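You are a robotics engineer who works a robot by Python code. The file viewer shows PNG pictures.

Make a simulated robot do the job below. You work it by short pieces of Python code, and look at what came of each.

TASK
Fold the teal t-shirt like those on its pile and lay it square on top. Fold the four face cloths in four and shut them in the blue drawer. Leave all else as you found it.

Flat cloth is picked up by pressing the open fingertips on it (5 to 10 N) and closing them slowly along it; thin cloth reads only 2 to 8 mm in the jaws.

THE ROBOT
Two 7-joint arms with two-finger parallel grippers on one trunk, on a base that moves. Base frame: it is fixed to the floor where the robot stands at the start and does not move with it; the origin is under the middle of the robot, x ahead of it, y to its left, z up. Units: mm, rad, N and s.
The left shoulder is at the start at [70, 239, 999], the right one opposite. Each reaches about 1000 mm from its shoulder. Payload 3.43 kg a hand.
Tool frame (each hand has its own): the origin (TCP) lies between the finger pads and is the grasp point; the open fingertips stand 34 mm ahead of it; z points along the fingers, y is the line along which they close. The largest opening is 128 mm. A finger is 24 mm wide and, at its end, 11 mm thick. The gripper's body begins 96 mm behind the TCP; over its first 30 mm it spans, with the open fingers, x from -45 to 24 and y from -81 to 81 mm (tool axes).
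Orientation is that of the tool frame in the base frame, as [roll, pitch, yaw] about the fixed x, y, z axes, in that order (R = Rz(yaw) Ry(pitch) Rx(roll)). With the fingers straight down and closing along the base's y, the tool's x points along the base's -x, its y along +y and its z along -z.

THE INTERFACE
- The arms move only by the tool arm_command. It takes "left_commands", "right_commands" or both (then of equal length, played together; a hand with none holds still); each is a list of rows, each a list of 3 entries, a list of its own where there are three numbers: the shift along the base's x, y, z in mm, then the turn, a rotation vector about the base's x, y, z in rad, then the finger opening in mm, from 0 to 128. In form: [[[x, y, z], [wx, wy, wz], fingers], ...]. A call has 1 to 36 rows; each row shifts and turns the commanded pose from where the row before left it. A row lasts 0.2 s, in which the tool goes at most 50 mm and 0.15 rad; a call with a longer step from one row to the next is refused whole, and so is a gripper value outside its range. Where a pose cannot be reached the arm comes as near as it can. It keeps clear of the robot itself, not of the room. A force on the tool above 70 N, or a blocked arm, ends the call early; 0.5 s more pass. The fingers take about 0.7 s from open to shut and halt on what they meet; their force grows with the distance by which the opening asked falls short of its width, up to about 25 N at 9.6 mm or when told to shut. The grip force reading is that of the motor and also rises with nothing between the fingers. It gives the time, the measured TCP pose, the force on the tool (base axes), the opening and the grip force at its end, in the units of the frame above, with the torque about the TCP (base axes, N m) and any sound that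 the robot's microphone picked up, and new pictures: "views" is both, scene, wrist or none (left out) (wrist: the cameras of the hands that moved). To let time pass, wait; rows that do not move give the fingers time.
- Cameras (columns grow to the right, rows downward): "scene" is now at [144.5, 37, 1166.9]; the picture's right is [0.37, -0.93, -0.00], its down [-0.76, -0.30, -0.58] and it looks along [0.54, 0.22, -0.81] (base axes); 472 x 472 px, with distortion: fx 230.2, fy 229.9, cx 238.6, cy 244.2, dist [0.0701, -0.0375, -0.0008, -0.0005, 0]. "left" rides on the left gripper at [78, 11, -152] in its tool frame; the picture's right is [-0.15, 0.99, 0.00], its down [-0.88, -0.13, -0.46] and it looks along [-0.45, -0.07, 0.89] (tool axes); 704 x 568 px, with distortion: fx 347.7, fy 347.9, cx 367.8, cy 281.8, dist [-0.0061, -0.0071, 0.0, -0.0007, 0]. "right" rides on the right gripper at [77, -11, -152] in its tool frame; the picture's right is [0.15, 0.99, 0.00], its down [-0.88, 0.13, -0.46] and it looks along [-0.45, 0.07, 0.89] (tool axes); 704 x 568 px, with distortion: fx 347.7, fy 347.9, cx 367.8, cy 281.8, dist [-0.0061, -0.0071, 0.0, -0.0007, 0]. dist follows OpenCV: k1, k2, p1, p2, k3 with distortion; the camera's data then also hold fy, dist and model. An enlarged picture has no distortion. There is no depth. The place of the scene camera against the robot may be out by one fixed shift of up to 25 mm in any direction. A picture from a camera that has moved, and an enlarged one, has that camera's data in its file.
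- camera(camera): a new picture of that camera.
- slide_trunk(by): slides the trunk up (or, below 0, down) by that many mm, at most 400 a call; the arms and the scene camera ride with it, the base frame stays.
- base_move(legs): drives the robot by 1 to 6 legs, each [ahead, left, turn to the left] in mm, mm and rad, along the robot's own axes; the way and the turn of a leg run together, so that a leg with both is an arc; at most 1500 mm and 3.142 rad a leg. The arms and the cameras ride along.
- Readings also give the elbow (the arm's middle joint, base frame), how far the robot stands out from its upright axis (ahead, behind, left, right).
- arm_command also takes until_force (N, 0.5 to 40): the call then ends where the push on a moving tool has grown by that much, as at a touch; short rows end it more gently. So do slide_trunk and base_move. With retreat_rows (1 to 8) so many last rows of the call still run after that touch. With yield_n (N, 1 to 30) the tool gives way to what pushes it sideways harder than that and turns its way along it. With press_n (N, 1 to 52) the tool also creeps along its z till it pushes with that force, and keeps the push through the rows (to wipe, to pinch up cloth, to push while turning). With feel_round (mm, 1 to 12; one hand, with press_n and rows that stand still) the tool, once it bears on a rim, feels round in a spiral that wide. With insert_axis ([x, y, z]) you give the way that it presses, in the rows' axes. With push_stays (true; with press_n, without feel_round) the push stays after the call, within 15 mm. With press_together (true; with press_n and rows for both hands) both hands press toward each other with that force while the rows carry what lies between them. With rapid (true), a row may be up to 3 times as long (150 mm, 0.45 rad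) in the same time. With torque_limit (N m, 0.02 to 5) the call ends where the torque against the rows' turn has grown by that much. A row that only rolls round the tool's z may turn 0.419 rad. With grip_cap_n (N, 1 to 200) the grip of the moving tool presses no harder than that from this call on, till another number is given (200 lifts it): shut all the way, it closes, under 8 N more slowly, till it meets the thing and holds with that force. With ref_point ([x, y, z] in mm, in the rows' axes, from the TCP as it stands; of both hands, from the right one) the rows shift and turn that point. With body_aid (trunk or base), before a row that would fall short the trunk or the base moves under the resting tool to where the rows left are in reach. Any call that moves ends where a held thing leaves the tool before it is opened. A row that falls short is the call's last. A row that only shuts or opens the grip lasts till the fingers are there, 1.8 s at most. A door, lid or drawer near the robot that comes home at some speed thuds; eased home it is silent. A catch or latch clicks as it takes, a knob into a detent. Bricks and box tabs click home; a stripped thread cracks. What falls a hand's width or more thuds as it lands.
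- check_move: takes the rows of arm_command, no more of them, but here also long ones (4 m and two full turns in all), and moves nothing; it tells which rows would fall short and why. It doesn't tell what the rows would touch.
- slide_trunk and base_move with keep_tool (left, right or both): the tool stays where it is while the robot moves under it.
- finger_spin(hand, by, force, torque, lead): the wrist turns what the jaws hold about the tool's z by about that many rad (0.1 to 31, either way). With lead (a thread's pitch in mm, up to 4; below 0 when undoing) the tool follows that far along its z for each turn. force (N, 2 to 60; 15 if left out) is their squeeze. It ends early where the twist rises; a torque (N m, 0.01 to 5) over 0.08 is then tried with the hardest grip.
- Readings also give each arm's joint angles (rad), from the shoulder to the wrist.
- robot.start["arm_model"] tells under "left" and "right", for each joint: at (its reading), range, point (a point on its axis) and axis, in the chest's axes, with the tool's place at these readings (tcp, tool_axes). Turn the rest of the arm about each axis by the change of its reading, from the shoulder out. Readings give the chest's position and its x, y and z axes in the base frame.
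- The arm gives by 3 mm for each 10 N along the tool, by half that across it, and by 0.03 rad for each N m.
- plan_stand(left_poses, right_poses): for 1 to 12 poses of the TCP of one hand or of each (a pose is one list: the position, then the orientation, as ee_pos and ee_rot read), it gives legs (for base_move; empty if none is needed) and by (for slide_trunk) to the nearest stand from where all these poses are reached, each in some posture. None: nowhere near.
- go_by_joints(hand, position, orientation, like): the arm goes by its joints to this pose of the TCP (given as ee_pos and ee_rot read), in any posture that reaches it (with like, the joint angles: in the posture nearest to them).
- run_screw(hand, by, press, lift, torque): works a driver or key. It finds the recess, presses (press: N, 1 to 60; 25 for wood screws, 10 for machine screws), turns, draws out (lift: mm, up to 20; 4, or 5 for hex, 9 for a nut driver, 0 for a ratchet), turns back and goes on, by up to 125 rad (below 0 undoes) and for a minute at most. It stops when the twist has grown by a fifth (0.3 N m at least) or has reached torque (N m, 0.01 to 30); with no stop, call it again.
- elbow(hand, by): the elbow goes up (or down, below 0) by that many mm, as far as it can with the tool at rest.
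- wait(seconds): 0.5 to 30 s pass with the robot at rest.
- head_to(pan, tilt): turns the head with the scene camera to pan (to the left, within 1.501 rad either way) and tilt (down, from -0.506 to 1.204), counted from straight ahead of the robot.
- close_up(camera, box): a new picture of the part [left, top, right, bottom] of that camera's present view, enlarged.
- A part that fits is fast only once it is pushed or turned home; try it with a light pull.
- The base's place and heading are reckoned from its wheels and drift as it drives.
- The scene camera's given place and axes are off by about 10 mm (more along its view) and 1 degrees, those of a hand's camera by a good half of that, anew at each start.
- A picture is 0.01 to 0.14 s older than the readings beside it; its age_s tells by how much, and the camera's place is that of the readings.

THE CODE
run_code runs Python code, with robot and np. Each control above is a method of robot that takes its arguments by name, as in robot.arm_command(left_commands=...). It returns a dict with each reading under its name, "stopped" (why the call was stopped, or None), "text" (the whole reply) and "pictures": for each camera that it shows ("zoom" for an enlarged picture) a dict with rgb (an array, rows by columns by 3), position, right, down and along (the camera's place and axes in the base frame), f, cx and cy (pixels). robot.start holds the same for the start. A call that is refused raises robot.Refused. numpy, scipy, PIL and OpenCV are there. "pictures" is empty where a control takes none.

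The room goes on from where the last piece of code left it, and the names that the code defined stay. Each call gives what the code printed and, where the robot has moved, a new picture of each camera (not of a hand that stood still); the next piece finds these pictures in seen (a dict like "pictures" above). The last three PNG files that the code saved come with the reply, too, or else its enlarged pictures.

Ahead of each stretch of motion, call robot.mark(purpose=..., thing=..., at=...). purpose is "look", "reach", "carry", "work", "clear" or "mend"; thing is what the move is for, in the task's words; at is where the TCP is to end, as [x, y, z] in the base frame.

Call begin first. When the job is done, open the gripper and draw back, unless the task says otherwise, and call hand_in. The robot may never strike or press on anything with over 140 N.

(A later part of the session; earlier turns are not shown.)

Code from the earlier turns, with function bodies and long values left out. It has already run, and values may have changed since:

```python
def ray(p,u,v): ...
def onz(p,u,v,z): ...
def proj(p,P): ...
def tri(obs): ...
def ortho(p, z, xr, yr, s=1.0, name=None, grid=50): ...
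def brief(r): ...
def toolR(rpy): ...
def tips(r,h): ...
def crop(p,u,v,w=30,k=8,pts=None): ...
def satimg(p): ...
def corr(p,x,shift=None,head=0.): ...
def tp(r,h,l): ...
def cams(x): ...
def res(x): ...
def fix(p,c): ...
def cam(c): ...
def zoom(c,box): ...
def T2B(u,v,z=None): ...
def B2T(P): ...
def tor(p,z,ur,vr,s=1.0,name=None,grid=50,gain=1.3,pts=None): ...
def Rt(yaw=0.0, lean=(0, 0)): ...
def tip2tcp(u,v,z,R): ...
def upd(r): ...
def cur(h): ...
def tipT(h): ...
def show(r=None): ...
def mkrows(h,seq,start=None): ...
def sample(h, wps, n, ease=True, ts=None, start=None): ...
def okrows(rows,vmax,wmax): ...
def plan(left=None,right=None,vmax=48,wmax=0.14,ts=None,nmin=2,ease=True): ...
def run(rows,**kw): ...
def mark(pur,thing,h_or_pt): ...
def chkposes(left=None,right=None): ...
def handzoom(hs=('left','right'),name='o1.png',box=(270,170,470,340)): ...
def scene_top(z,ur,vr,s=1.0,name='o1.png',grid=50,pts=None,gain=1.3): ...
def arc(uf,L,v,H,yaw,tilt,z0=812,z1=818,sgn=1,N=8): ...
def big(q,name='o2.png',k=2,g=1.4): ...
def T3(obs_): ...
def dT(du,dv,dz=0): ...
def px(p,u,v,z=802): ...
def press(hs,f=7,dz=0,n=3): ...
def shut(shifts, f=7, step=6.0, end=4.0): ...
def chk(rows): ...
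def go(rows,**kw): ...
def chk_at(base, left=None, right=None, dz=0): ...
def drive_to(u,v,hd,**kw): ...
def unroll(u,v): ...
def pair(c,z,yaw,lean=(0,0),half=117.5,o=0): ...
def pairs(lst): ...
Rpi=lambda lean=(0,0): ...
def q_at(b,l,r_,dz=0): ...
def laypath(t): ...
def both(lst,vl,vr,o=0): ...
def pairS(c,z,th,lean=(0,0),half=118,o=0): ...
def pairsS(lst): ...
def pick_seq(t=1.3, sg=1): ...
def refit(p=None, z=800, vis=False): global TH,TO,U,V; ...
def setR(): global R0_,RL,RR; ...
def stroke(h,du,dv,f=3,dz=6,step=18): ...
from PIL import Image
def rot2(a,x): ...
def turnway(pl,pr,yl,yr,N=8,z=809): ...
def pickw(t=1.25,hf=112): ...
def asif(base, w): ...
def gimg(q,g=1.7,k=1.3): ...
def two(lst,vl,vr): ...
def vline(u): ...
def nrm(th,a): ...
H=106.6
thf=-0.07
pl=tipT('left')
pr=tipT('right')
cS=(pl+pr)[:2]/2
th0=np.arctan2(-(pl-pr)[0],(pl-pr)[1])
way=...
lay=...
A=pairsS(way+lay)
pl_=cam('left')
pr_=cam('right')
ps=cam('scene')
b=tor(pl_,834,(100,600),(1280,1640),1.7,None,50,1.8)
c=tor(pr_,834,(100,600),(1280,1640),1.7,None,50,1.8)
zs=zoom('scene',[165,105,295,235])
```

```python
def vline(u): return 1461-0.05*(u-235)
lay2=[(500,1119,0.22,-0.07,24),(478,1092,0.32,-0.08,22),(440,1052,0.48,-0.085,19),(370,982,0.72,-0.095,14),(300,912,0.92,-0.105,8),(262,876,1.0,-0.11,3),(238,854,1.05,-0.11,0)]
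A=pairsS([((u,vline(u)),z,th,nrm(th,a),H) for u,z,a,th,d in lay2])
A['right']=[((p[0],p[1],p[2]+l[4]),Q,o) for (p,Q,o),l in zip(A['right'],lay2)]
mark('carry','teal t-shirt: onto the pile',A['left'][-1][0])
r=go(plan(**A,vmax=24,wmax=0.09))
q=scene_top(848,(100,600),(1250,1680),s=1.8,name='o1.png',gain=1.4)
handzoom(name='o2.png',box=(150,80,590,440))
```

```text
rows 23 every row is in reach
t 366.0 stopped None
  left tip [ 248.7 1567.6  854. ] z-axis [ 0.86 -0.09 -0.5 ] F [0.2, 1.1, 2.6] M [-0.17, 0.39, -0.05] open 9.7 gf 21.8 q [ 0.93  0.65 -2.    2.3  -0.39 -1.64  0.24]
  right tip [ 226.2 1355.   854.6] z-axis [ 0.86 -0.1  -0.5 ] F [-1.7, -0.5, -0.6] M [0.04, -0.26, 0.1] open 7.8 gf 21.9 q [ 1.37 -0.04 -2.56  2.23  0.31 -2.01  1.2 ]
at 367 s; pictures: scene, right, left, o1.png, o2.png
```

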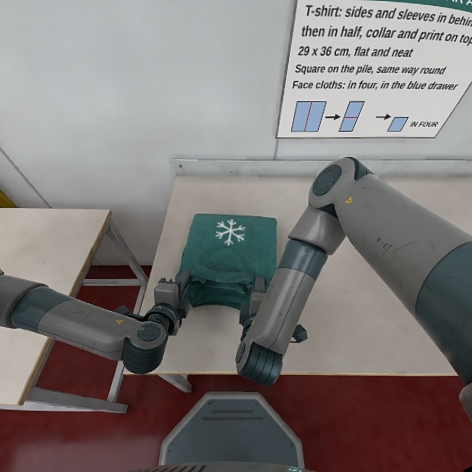

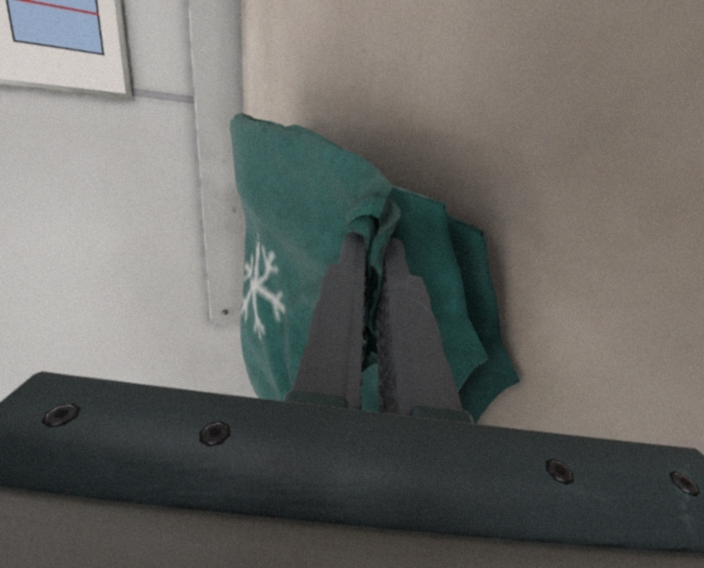

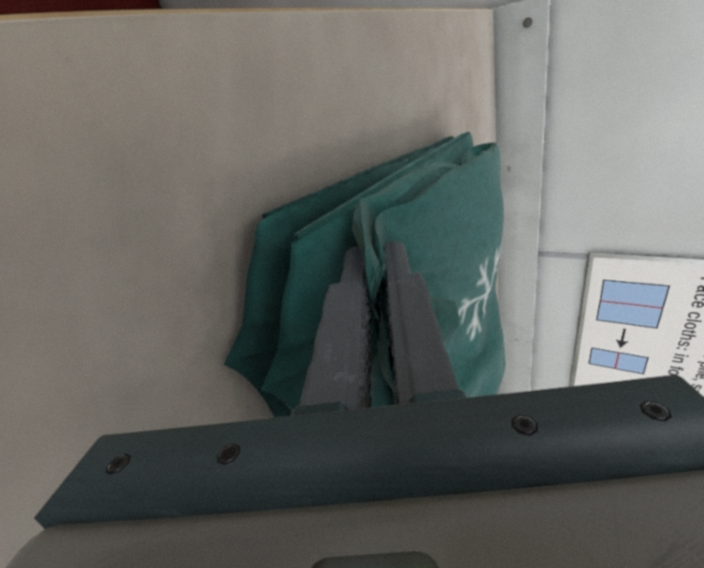

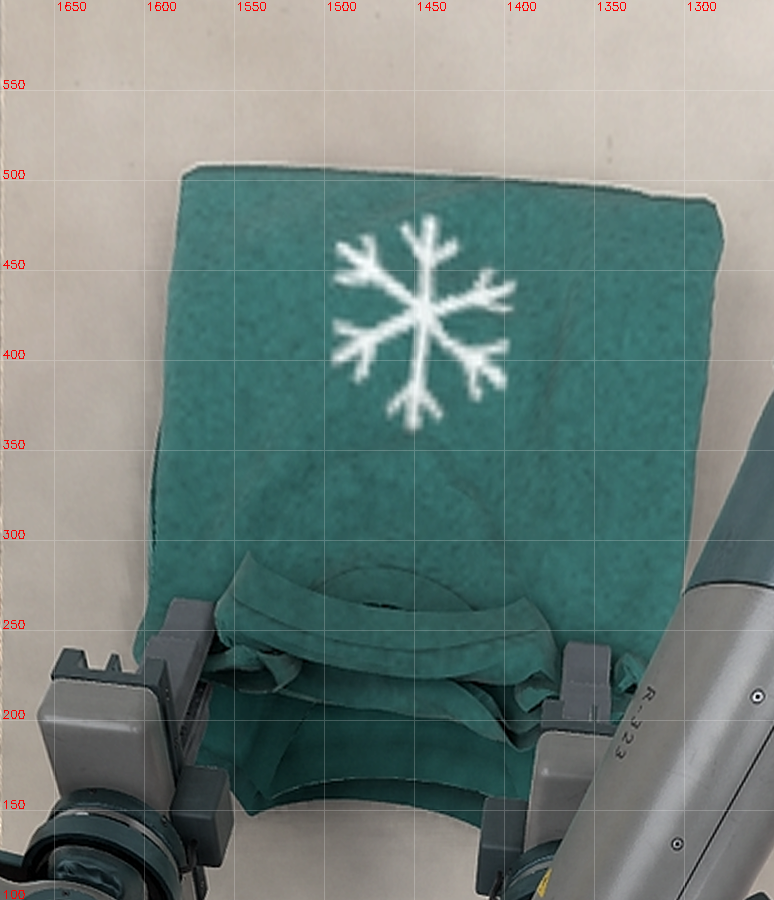

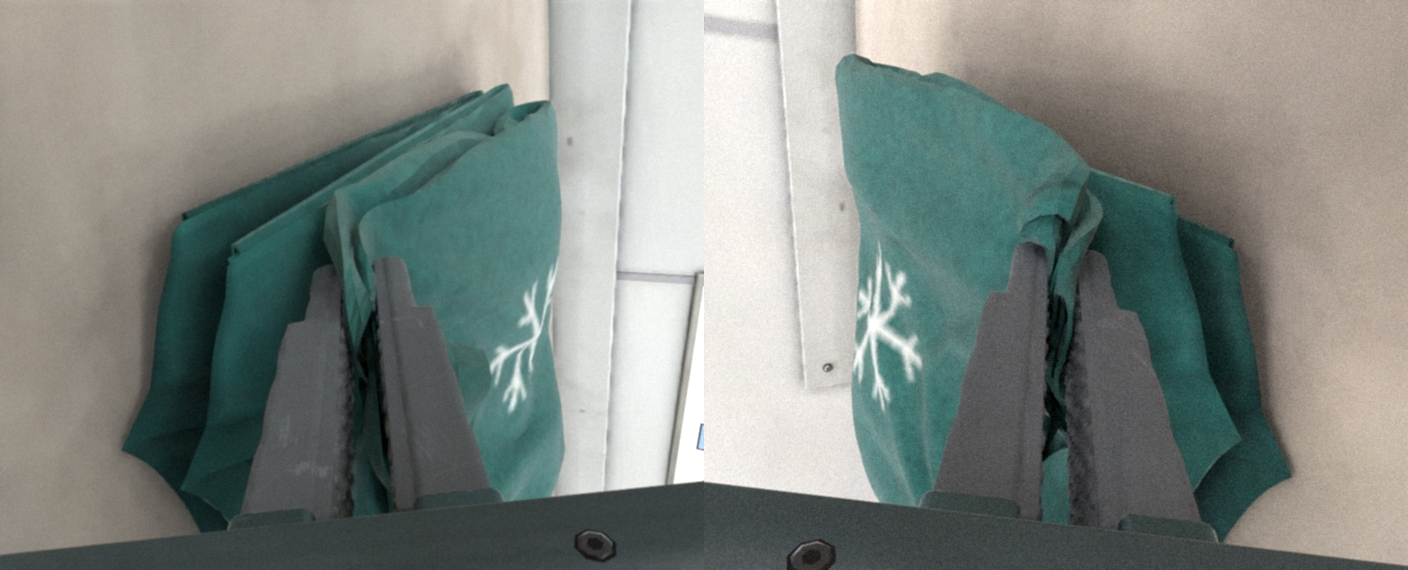

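```python
pl=tipT('left');pr=tipT('right');Ql=cur('left')[1];Qr=cur('right')[1]
def outw(p,Q,y,sv): return [((p[0]+4,p[1],p[2]+7),Q,26),((p[0]-25,p[1]+1,p[2]+7),Q,28),((p[0]-62,p[1]+sv*6,p[2]+10),Rt(y,(0.9,0)),28),((p[0]-60,p[1]+sv*30,p[2]+60),Rt(y,(0.35,0)),28)]
rows=plan(left=outw(pl,Ql,-np.pi/2-0.1,1),right=outw(pr,Qr,np.pi/2-0.1,-1),ts=[0.15,0.33,0.58,1],vmax=30)
mark('clear','teal t-shirt',(pl[0]-60,pl[1]+30,pl[2]+60))
r=go(rows)
q=scene_top(848,(100,600),(1250,1680),s=1.8,name='o1.png',gain=1.4)
handzoom(name='o2.png',box=(0,0,704,568))
```

```text
rows 11 right hand would fall short: row 3, 4 (row 3: joint 3, 6 at its end (1 is at the shoulder); short by 5.0 mm and 0.0 rad; another posture of the arm reaches the last pose; with body_aid the robot looks for a place from which the rows are in reach)
Traceback (most recent call last):
  File "code106", line 5, in <module>
    r=go(rows)
  File "code31", line 16, in go
    assert chk(rows),'not in reach'
           ~~~^^^^^^
AssertionError: not in reach
at 367 s; pictures: scene
```

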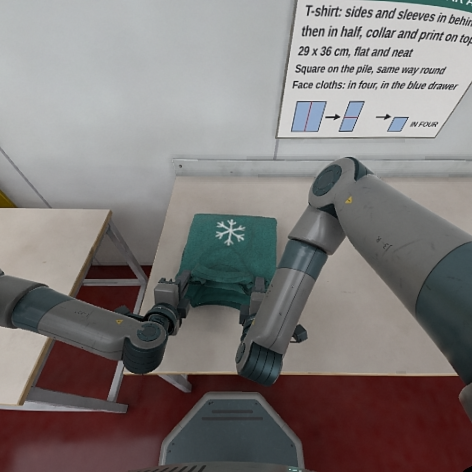

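```python
def outw(p,Q,y,sv): return [((p[0]+4,p[1],p[2]+7),Q,26),((p[0]-25,p[1]+1,p[2]+6),Rt(y,nrm(-0.1,0.92)),28),((p[0]-62,p[1]+sv*6,p[2]+6),Rt(y,nrm(-0.1,0.72)),28),((p[0]-60,p[1]+sv*30,p[2]+60),Rt(y,(0.3,0)),28)]
rows=plan(left=outw(pl,Ql,-np.pi/2-0.1,1),right=outw(pr,Qr,np.pi/2-0.1,-1),ts=[0.15,0.35,0.6,1],vmax=30)
r=go(rows)
q=scene_top(848,(100,600),(1250,1680),s=1.8,name='o1.png',gain=1.4)
handzoom(name='o2.png',box=(0,0,704,568))
```

```text
rows 9 every row is in reach
t 369.5 stopped None
  left tip [ 189.2 1597.3  914.1] z-axis [ 0.3   0.   -0.96] F [-0.4, 0.2, 0.6] M [-0.04, -0.03, 0.01] open 26.7 gf 0.1 q [ 1.23  0.72 -1.64  2.45  0.88 -1.63  0.05]
  right tip [ 165.6 1324.7  914.3] z-axis [ 0.3  -0.   -0.95] F [-0.3, 0.4, -1.2] M [-0.06, -0.06, -0.05] open 26.7 gf 0.1 q [ 1.65  0.42 -2.15  2.46  0.9  -1.35  0.71]
at 370 s; pictures: scene, right, left, o1.png, o2.png
```

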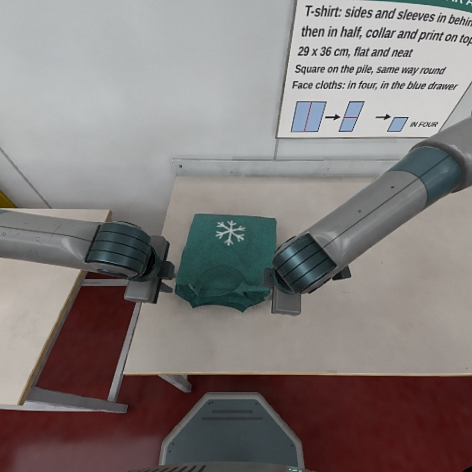

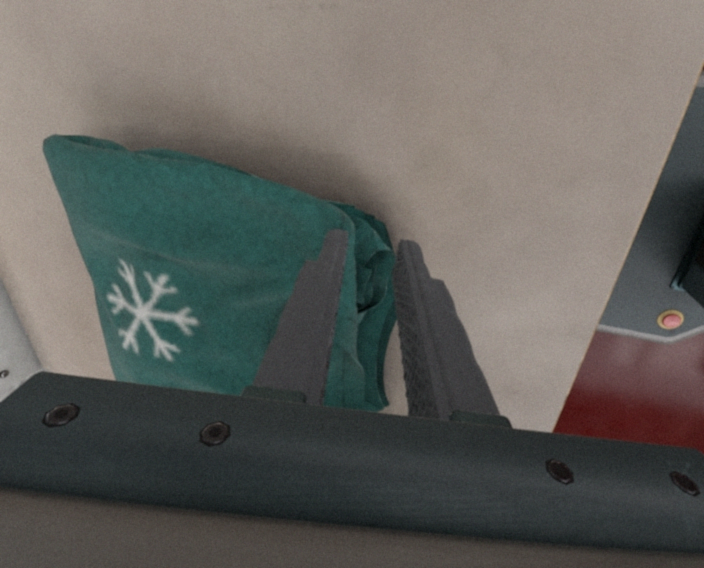

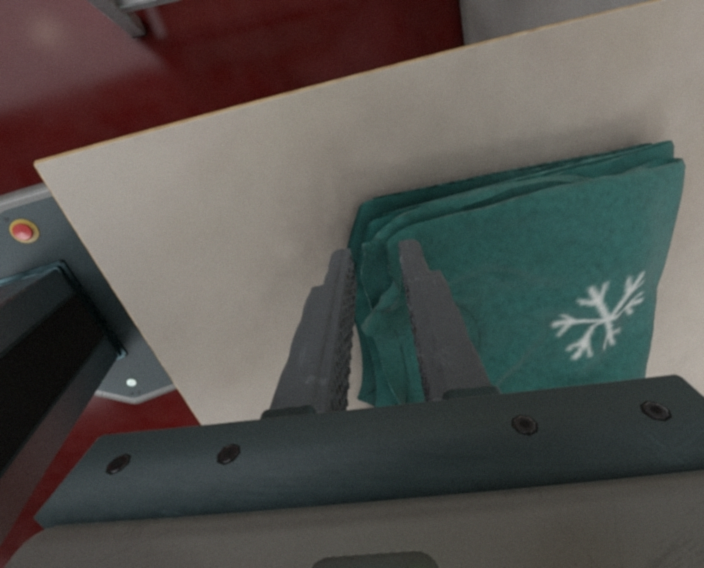

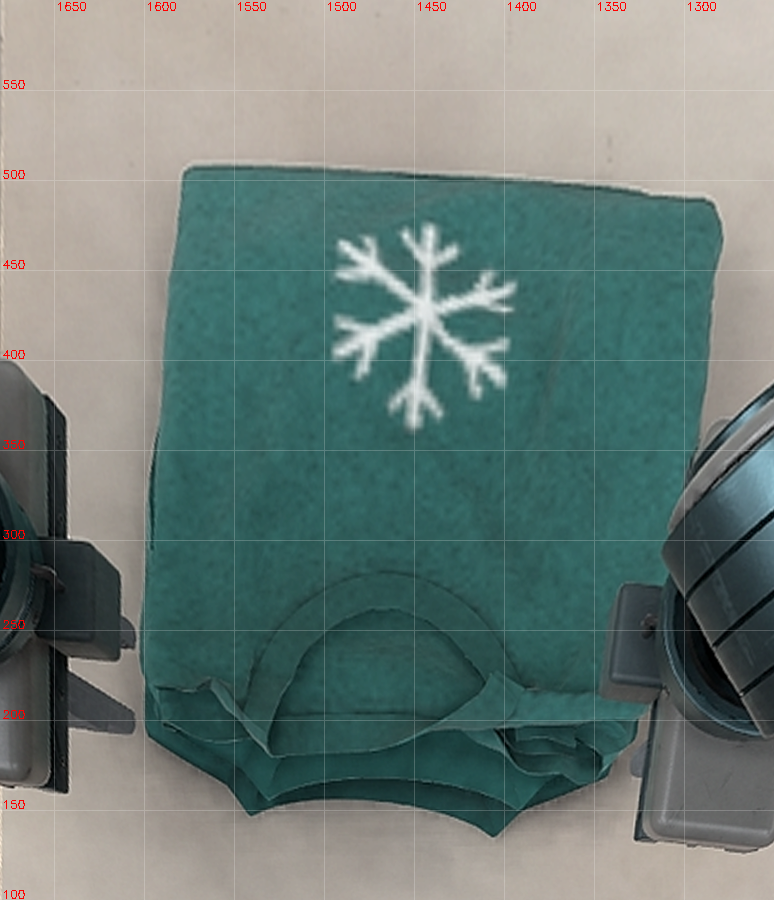

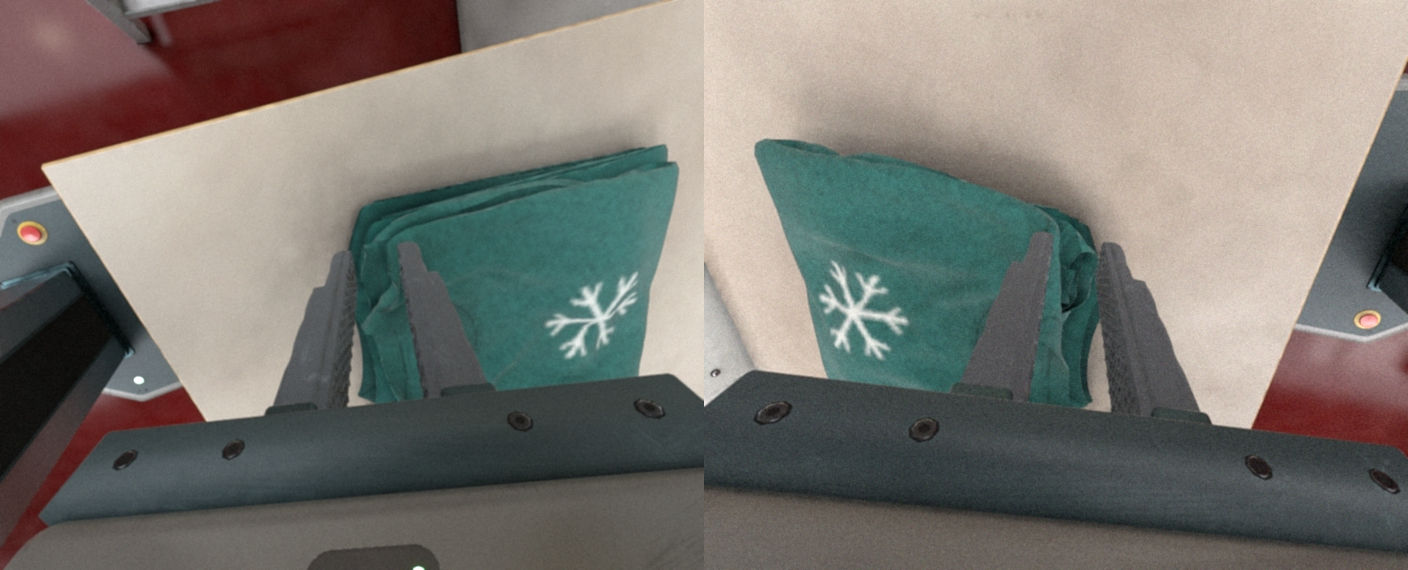

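```python
zs=zoom('scene',[170,250,280,330]);big(zs,'o1.png',2,1.7)
zl=zoom('left',[310,190,490,400]);zr=zoom('right',[280,180,460,410])
Image.fromarray(np.hstack([gimg(zl,1.8,1),gimg(zr,1.8,1)])).save('o2.png')
ps=cam('scene');pl_=cam('left');pr_=cam('right')
print('flake',T3([(ps,230.5,231.5),(pl_,607,319),(pr_,147,315)]))
```

```text
flake (array([ 401.9, 1443.8,  873.5]), [0.9, 2.2, 1.5])
at 370 s; pictures: o1.png, o2.png
```

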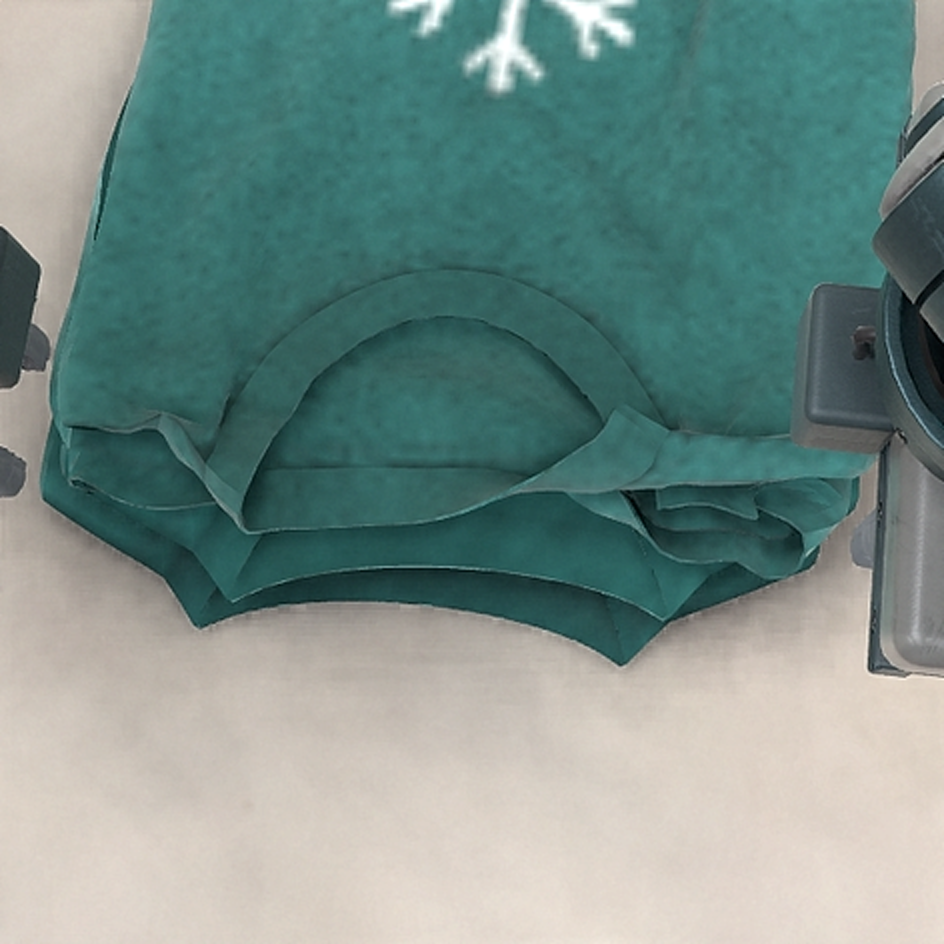

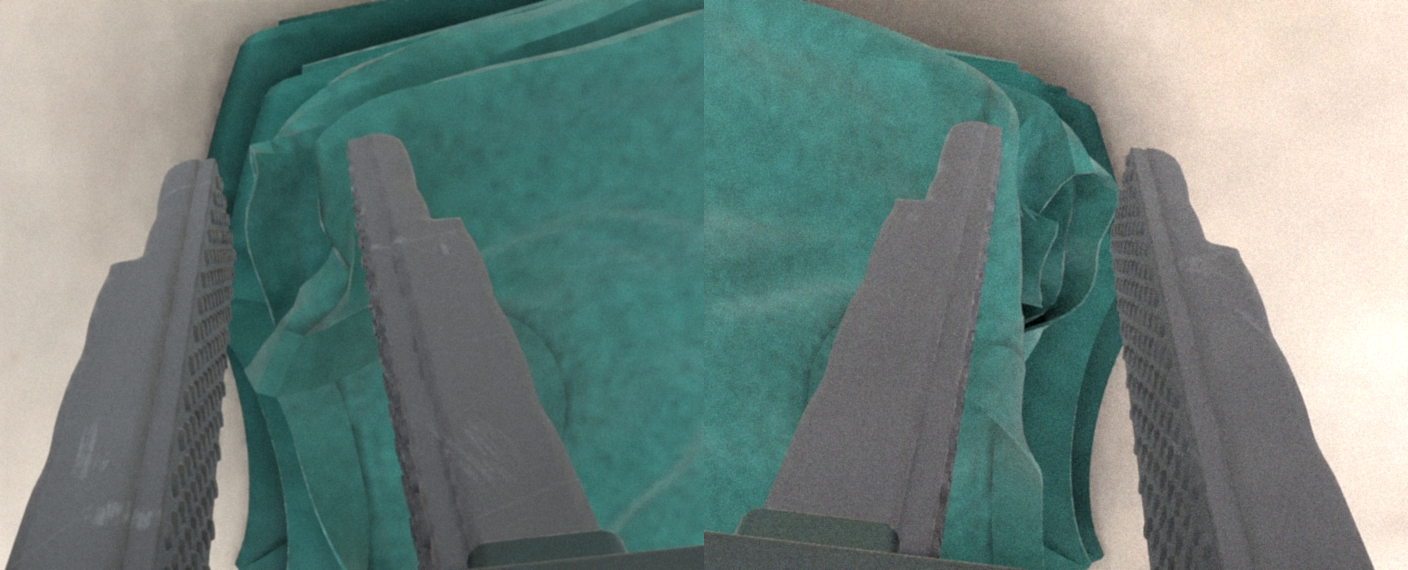

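```python
import cv2
from scipy import ndimage as ndi
def hmap(ps_,ur,vr,zs_,s=1.0,win=11,lo=1.2,hi=6):
    best=None;S=[]
    for z in zs_:
        ims=[]
        for p in ps_:
            g=np.array(tor(p,z,ur,vr,s,None,0,1.0)).astype(np.float32).mean(2);ok=(g>3).astype(np.float32)
            g=np.log(g+8);g=cv2.GaussianBlur(g,(0,0),lo*s)-cv2.GaussianBlur(g,(0,0),hi*s);ims.append((g,ok))
        sc=[]
        for i in range(len(ims)):
            for j in range(i):
                a,b=ims[i][0],ims[j][0];B=lambda x:cv2.GaussianBlur(x,(0,0),win*s)
                sc.append(B(a*b)/np.sqrt(B(a*a)*B(b*b)+1e-12)*(B(ims[i][1]*ims[j][1])>0.9))
        S.append(np.mean(sc,0) if len(sc)==1 else np.sort(np.array(sc),0)[-2:].mean(0))
    S=np.array(S);return np.array(zs_)[S.argmax(0)],S.max(0)
def hprint(Hh,C,ur,vr,s=1.0,st=25,th=0.35):
    vs=np.arange(vr[1]-st//2,vr[0],-st);print('   u|v '+' '.join('%4d'%v for v in vs))
    for u in np.arange(ur[1]-st//2,ur[0],-st):
        print('%6d '%u+' '.join(('%4d'%Hh[int((ur[1]-u)*s),int((vr[1]-v)*s)]) if C[int((ur[1]-u)*s),int((vr[1]-v)*s)]>th else '   .' for v in vs))
zS=zoom('scene',[165,200,290,325]);zL=zoom('left',[340,120,700,410]);zR=zoom('right',[30,110,400,410])
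ur,vr=(150,530),(1280,1610)
Hh,C=hmap([zS,zL,zR],ur,vr,list(range(820,896,2)))
hprint(Hh,C,ur,vr,th=0.25)
```

```text
u|v 1598 1573 1548 1523 1498 1473 1448 1423 1398 1373 1348 1323 1298
   518    .  836  844  866  858  858  854  852  858  860  860    .    .
   493    .  834  868  866  862  860  856  854  858  862  862    .    .
   468    .    .  870  868  866  858  866  864  860  864  864    .    .
   443  836  850    .    .  882  878  870  864  862  862    .  874  866
   418  830    .  882  884  882  878  874  866  864  864    .    .  856
   393  826    .  880  880  878  876  868  866  866  870    .  884  858
   368  832    .  874  874  876  874  862  862  864  868  872    .    .
   343  834    .  870  872  866  860  860  860  864    .  868    .    .
   318  862  862  866    .  858  858  852  854  854    .  864    .    .
   293  826  860    .    .  850  848  846  848  854    .    .    .    .
   268  862    .    .    .  852  848  846  844    .  858    .    .    .
   243    .    .    .    .    .  860    .    .    .    .    .    .    .
   218    .    .    .    .    .  848    .    .    .    .    .    .    .
   193    .    .    .    .  820  848  860  850  850  852  872    .    .
   168    .    .    .    .    .  824  820    .    .    .    .    .    .
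at 370 s; pictures: 565_zoom.png, 566_zoom.png, 567_zoom.png
```

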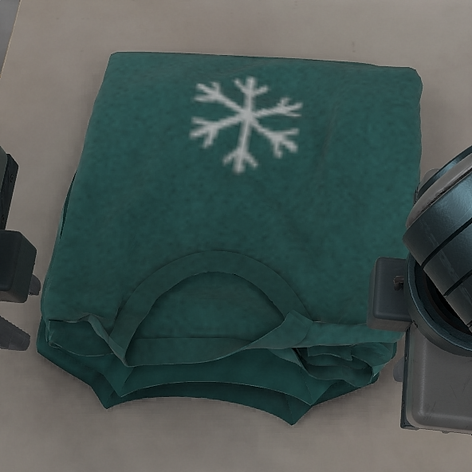

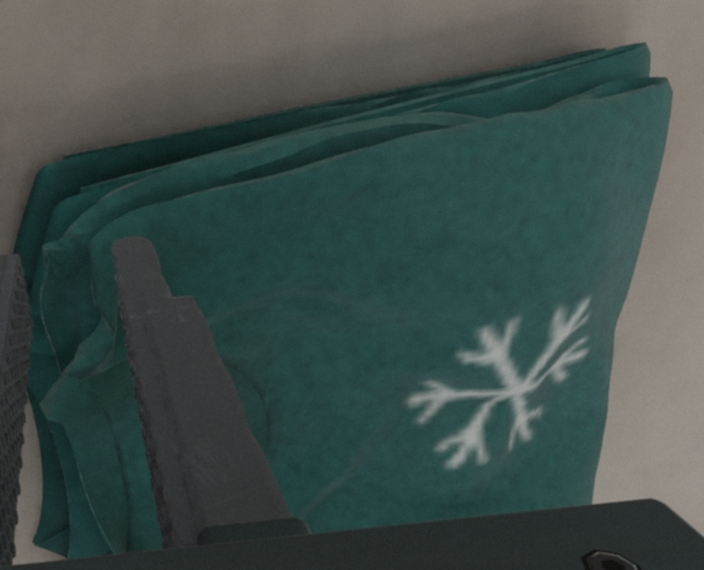

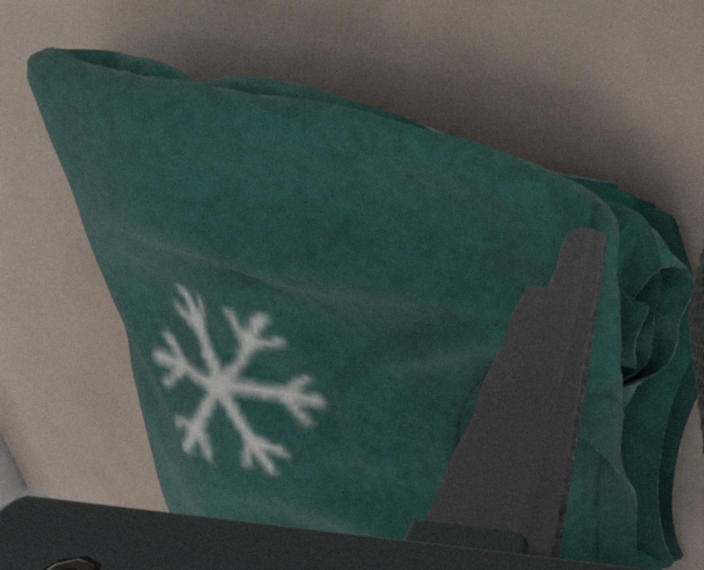

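```python
yL=-np.pi/2-0.05;yR=np.pi/2-0.05
def st(v,y): return [((235,v,895),Rt(y,(0.12,0)),10),((268,v,858),Rt(y,(0.05,0)),6)]
def st2(v,y): return [((255,v,852),Rt(y,(0.05,0)),6),((200,v+3,851),Rt(y,(0.05,0)),6),((160,v+5,849),Rt(y,(0.05,0)),6)]
mark('work','teal t-shirt: smooth the shoulders',(160,1563,849))
r=go(plan(left=st(1556,yL),right=st(1380,yR),vmax=36))
r=go(plan(left=st2(1556,yL),right=st2(1380,yR),vmax=17,ease=False))
r=go(plan(left=[((163,1563,885),Rt(yL),10),((240,1580,925),Rt(yL),14)],right=[((163,1383,885),Rt(yR),10),((240,1330,925),Rt(yR),14)],vmax=40))
q=scene_top(852,(100,600),(1250,1680),s=1.8,name='o1.png',gain=1.4)
big(zoom('scene',[170,250,280,330]),'o2.png',2,1.7)
```

```text
rows 5 every row is in reach
t 371.3 stopped None
  left tip [ 267.5 1556.3  857.8] z-axis [ 0.05  0.   -1.  ] F [0.1, -0.4, 0.8] M [0.05, 0.0, 0.01] open 6.5 gf 0.0 q [ 1.23  0.57 -1.6   1.95  1.17 -1.47 -0.22]
  right tip [ 267.5 1380.1  858.1] z-axis [ 0.05 -0.   -1.  ] F [0.1, 0.0, -0.4] M [0.0, -0.02, -0.02] open 5.0 gf 0.0 q [ 1.61  0.32 -2.11  1.88  1.37 -1.06  0.09]
rows 7 every row is in reach
t 373.5 stopped None
  left tip [ 160.4 1561.3  849.3] z-axis [ 0.06 -0.01 -1.  ] F [-0.3, -0.1, 0.4] M [0.04, -0.1, 0.01] open 6.1 gf 0.4 q [ 1.14  0.63 -1.65  2.26  1.03 -1.54  0.04]
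  right tip [ 160.6 1384.9  849.3] z-axis [ 0.06 -0.   -1.  ] F [0.1, 0.2, -0.4] M [-0.03, -0.02, -0.03] open 5.0 gf 0.0 q [ 1.56  0.3  -2.13  2.17  1.16 -1.14  0.46]
rows 5 every row is in reach
t 375.3 stopped None
  left tip [ 239.8 1579.4  925.1] z-axis [-0.01  0.   -1.  ] F [-0.4, -0.8, 0.4] M [0.13, -0.08, -0.01] open 13.0 gf 0.2 q [ 1.31  0.65 -1.54  2.08  1.33 -1.56 -0.19]
  right tip [ 239.9 1330.   924.9] z-axis [ 0. -0. -1.] F [-0.4, 0.0, -0.1] M [-0.01, -0.07, -0.03] open 14.1 gf 0.0 q [ 1.72  0.47 -2.07  2.05  1.48 -1.12  0.04]
at 375 s; pictures: scene, right, left, o1.png, o2.png
```

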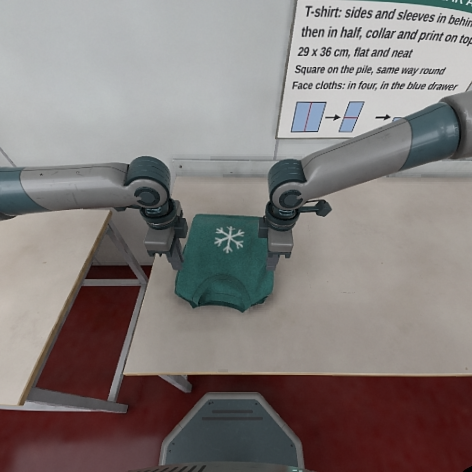

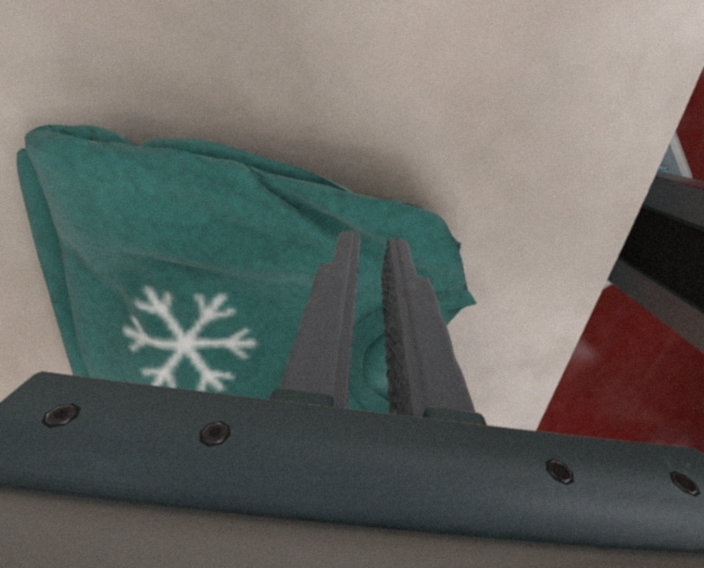

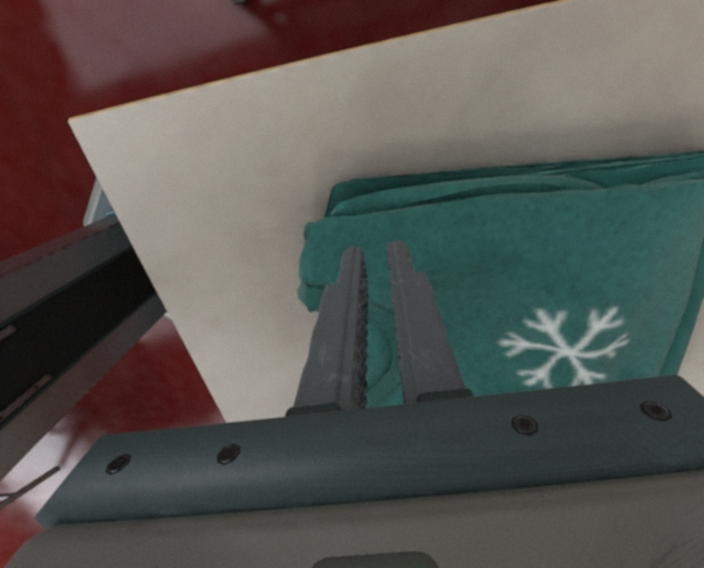

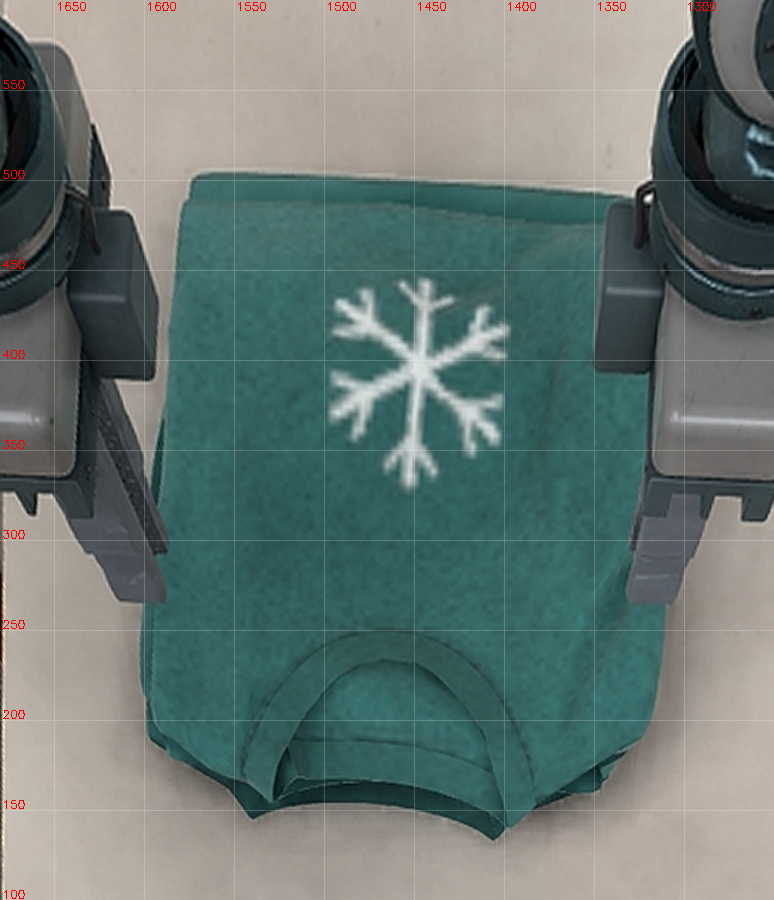

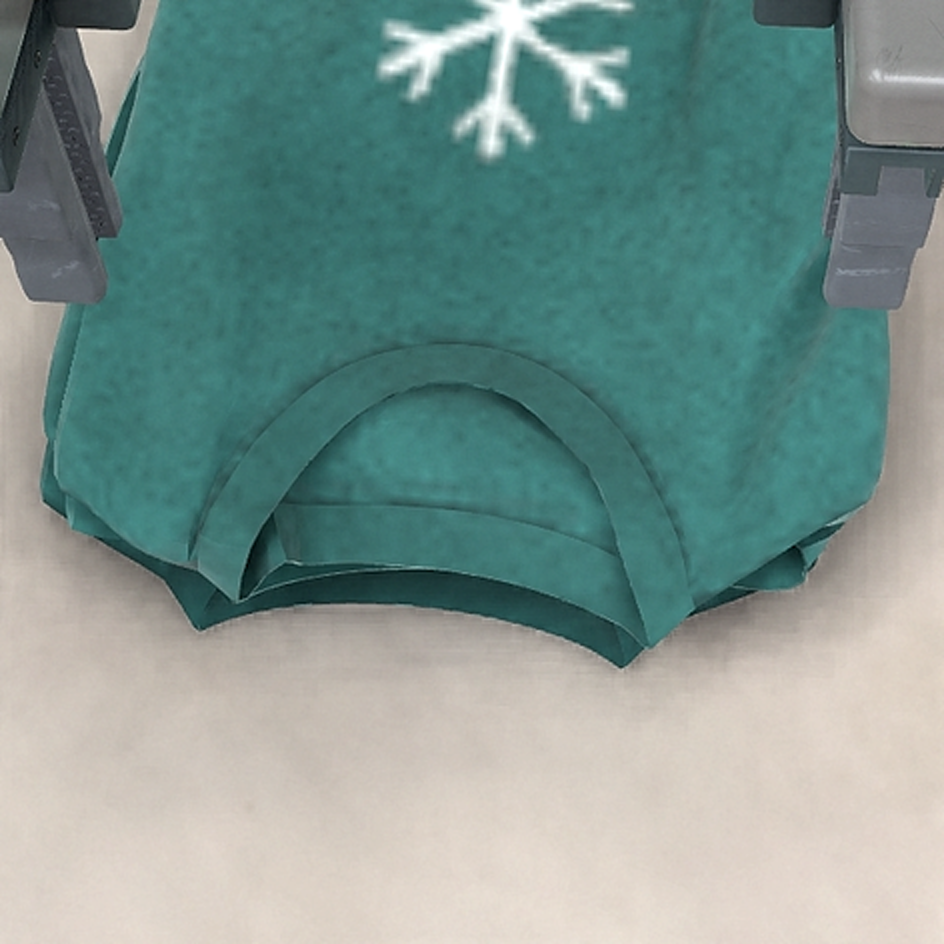

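```python
zS=zoom('scene',[165,200,290,325]);zL=zoom('left',[280,110,704,420]);zR=zoom('right',[10,90,480,420])
ur,vr=(130,530),(1280,1610)
Hh,C=hmap([zS,zL,zR],ur,vr,list(range(820,896,2)))
hprint(Hh,C,ur,vr,th=0.25)
a=tor(zL,850,(100,560),(1420,1660),1.8,None,50,1.8);b=tor(zR,850,(100,560),(1240,1480),1.8,None,50,1.8)
Image.fromarray(np.hstack([np.array(a),np.array(b)])).save('o1.png')
Image.fromarray(np.hstack([gimg(zL,1.8,1),gimg(zR,1.8,1)])).save('o2.png')
```

```text
u|v 1598 1573 1548 1523 1498 1473 1448 1423 1398 1373 1348 1323 1298
   518    .    .    .  828  828  826  826  822  824  820  820    .    .
   493    .    .    .  830  836  850  850  840  838  832  820    .    .
   468    .    .    .    .  820  876  862  860  856  854  878    .    .
   443  832  860    .    .    .  876  868  866  866  864  876    .    .
   418    .  860    .  880  878  878  874  870  870  866    .    .    .
   393    .  882  880  880  878  878  876  870  868  868    .    .    .
   368  834    .  876  876  874  874  864  864  864  870    .  840    .
   343    .  862  872  874  870  868  858  860  860    .  854    .    .
   318    .  854  868  870  856  856  854  856  850    .    .    .    .
   293    .  852  866    .  854  852  848  848  852    .  854    .    .
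   268  824  850    .    .    .    .    .    .    .    .  856  850    .
   243  834    .    .    .  856  852  852  848  848  866    .    .    .
   218    .    .    .  850  852  854  852  852  848    .    .  844    .
   193    .    .    .    .    .    .    .    .    .    .    .    .    .
   168    .    .    .    .  832    .    .    .    .    .    .    .    .
   143    .    .    .    .    .    .    .  828    .    .    .    .    .
at 375 s; pictures: o1.png, o2.png
```

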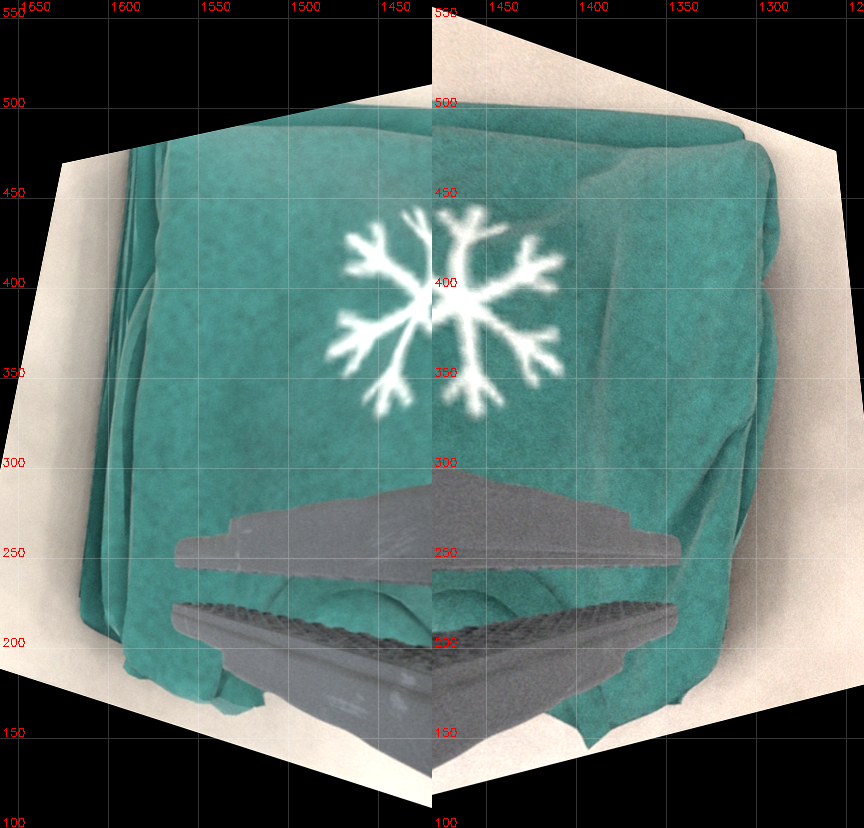

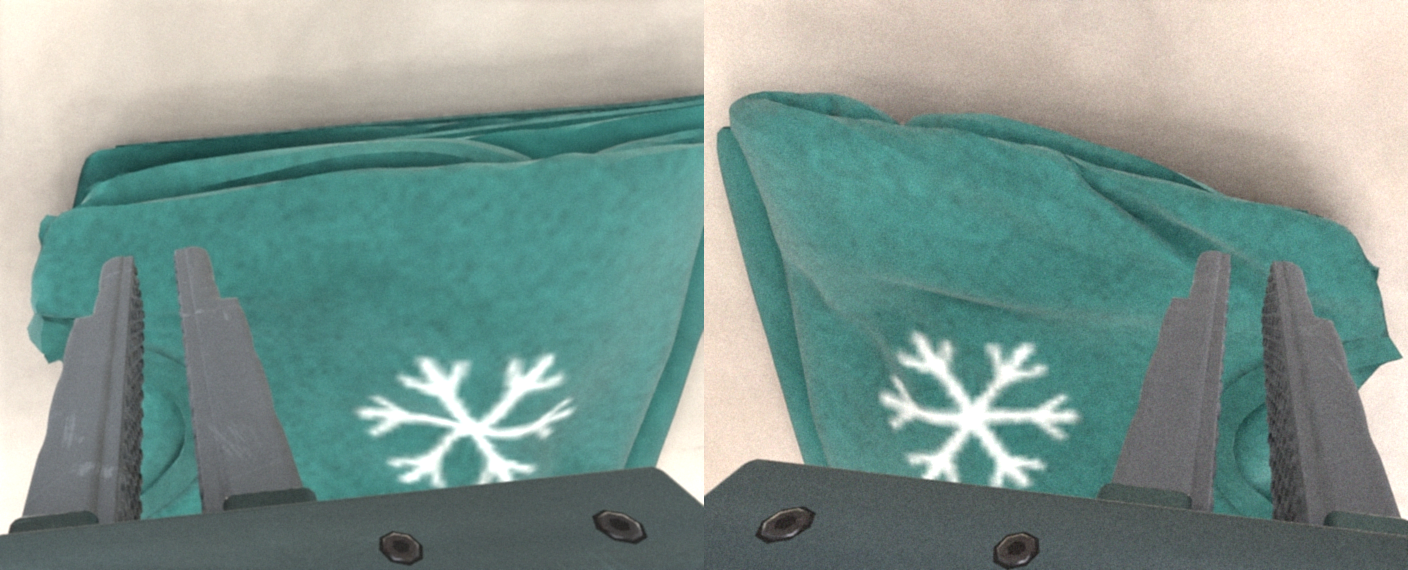

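```python
mark('work','teal t-shirt: square it on the pile',(455,1540,848))
r=go(plan(left=[((380,1545,915),Rt(yL),24),((428,1528,880),Rt(yL),30),((430,1528,856),Rt(yL),30)],right=[((370,1345,915),Rt(yR),24),((418,1352,880),Rt(yR),30),((420,1352,856),Rt(yR),30)],vmax=42))
r=press(['left','right'],7,0,4)
handzoom(name='o2.png',box=(0,0,704,568))
```

```text
rows 7 every row is in reach
t 377.5 stopped None
  left tip [ 430.1 1527.7  856.3] z-axis [ 0.01  0.   -1.  ] F [0.3, -0.7, 3.4] M [0.1, 0.02, 0.02] open 30.0 gf 0.3 q [ 1.3   0.33 -1.55  1.27  1.33 -1.42 -0.65]
  right tip [ 420.  1352.2  857. ] z-axis [-0.  0. -1.] F [0.1, 0.2, 2.9] M [-0.05, 0.03, -0.01] open 30.2 gf 0.1 q [ 1.54  0.27 -2.02  1.3   1.67 -1.12 -0.5 ]
t 379.3 stopped None
  left tip [ 430.2 1527.8  853.5] z-axis [ 0.01  0.   -1.  ] F [0.6, 0.0, 4.7] M [0.02, -0.09, 0.01] open 30.2 gf 0.3 q [ 1.29  0.33 -1.56  1.27  1.33 -1.42 -0.65]
  right tip [ 420.6 1352.3  854. ] z-axis [-0.  0. -1.] F [0.2, 0.3, 4.8] M [-0.05, 0.01, -0.01] open 30.4 gf 0.4 q [ 1.54  0.27 -2.02  1.3   1.67 -1.12 -0.5 ]
at 379 s; pictures: scene, right, left, o2.png
```

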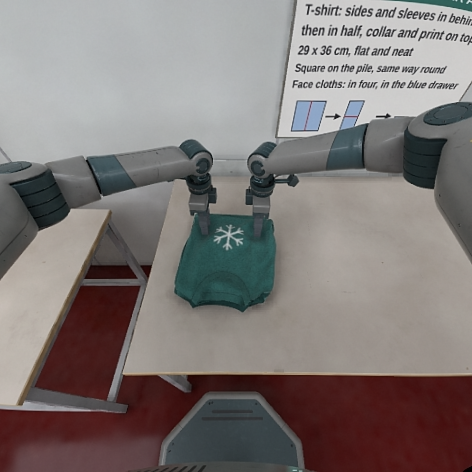

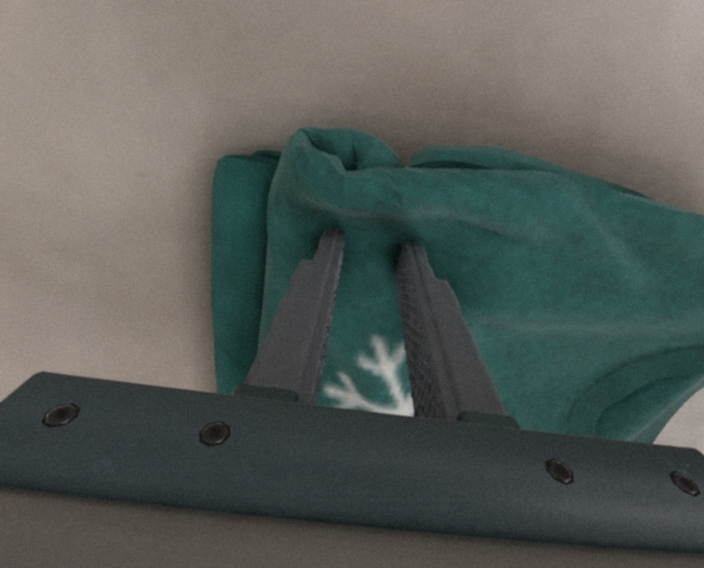

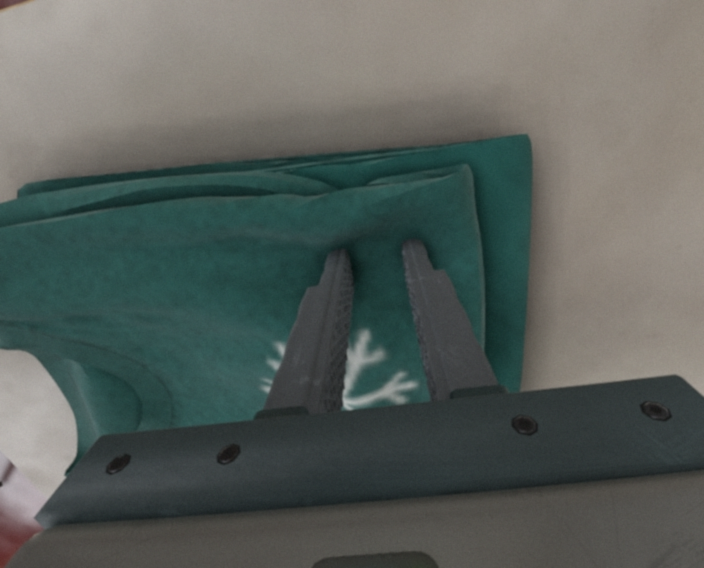

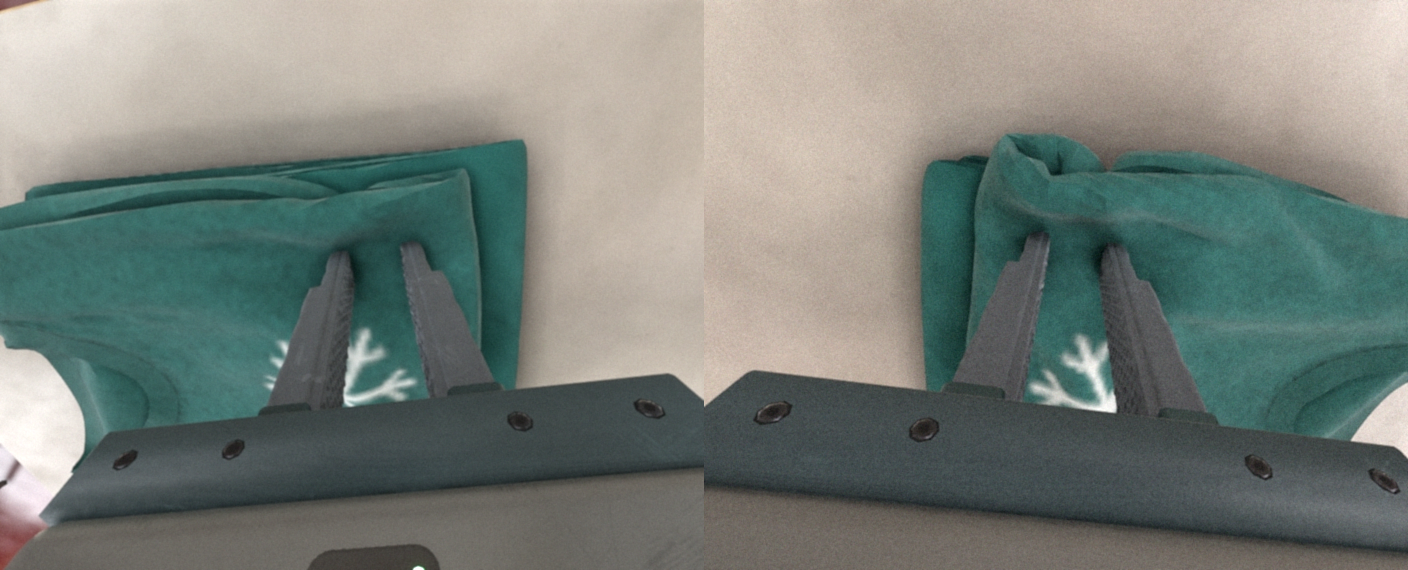

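```python
zl=zoom('left',[250,110,550,300]);zr=zoom('right',[200,90,520,290])
Image.fromarray(gimg(zl,2.0,1.6)).save('o1.png');Image.fromarray(gimg(zr,2.0,1.6)).save('o2.png')
big(zoom('scene',[175,195,290,310]),'o3.png',2,1.6)
```

```text
at 379 s; pictures: o1.png, o2.png, o3.png
```

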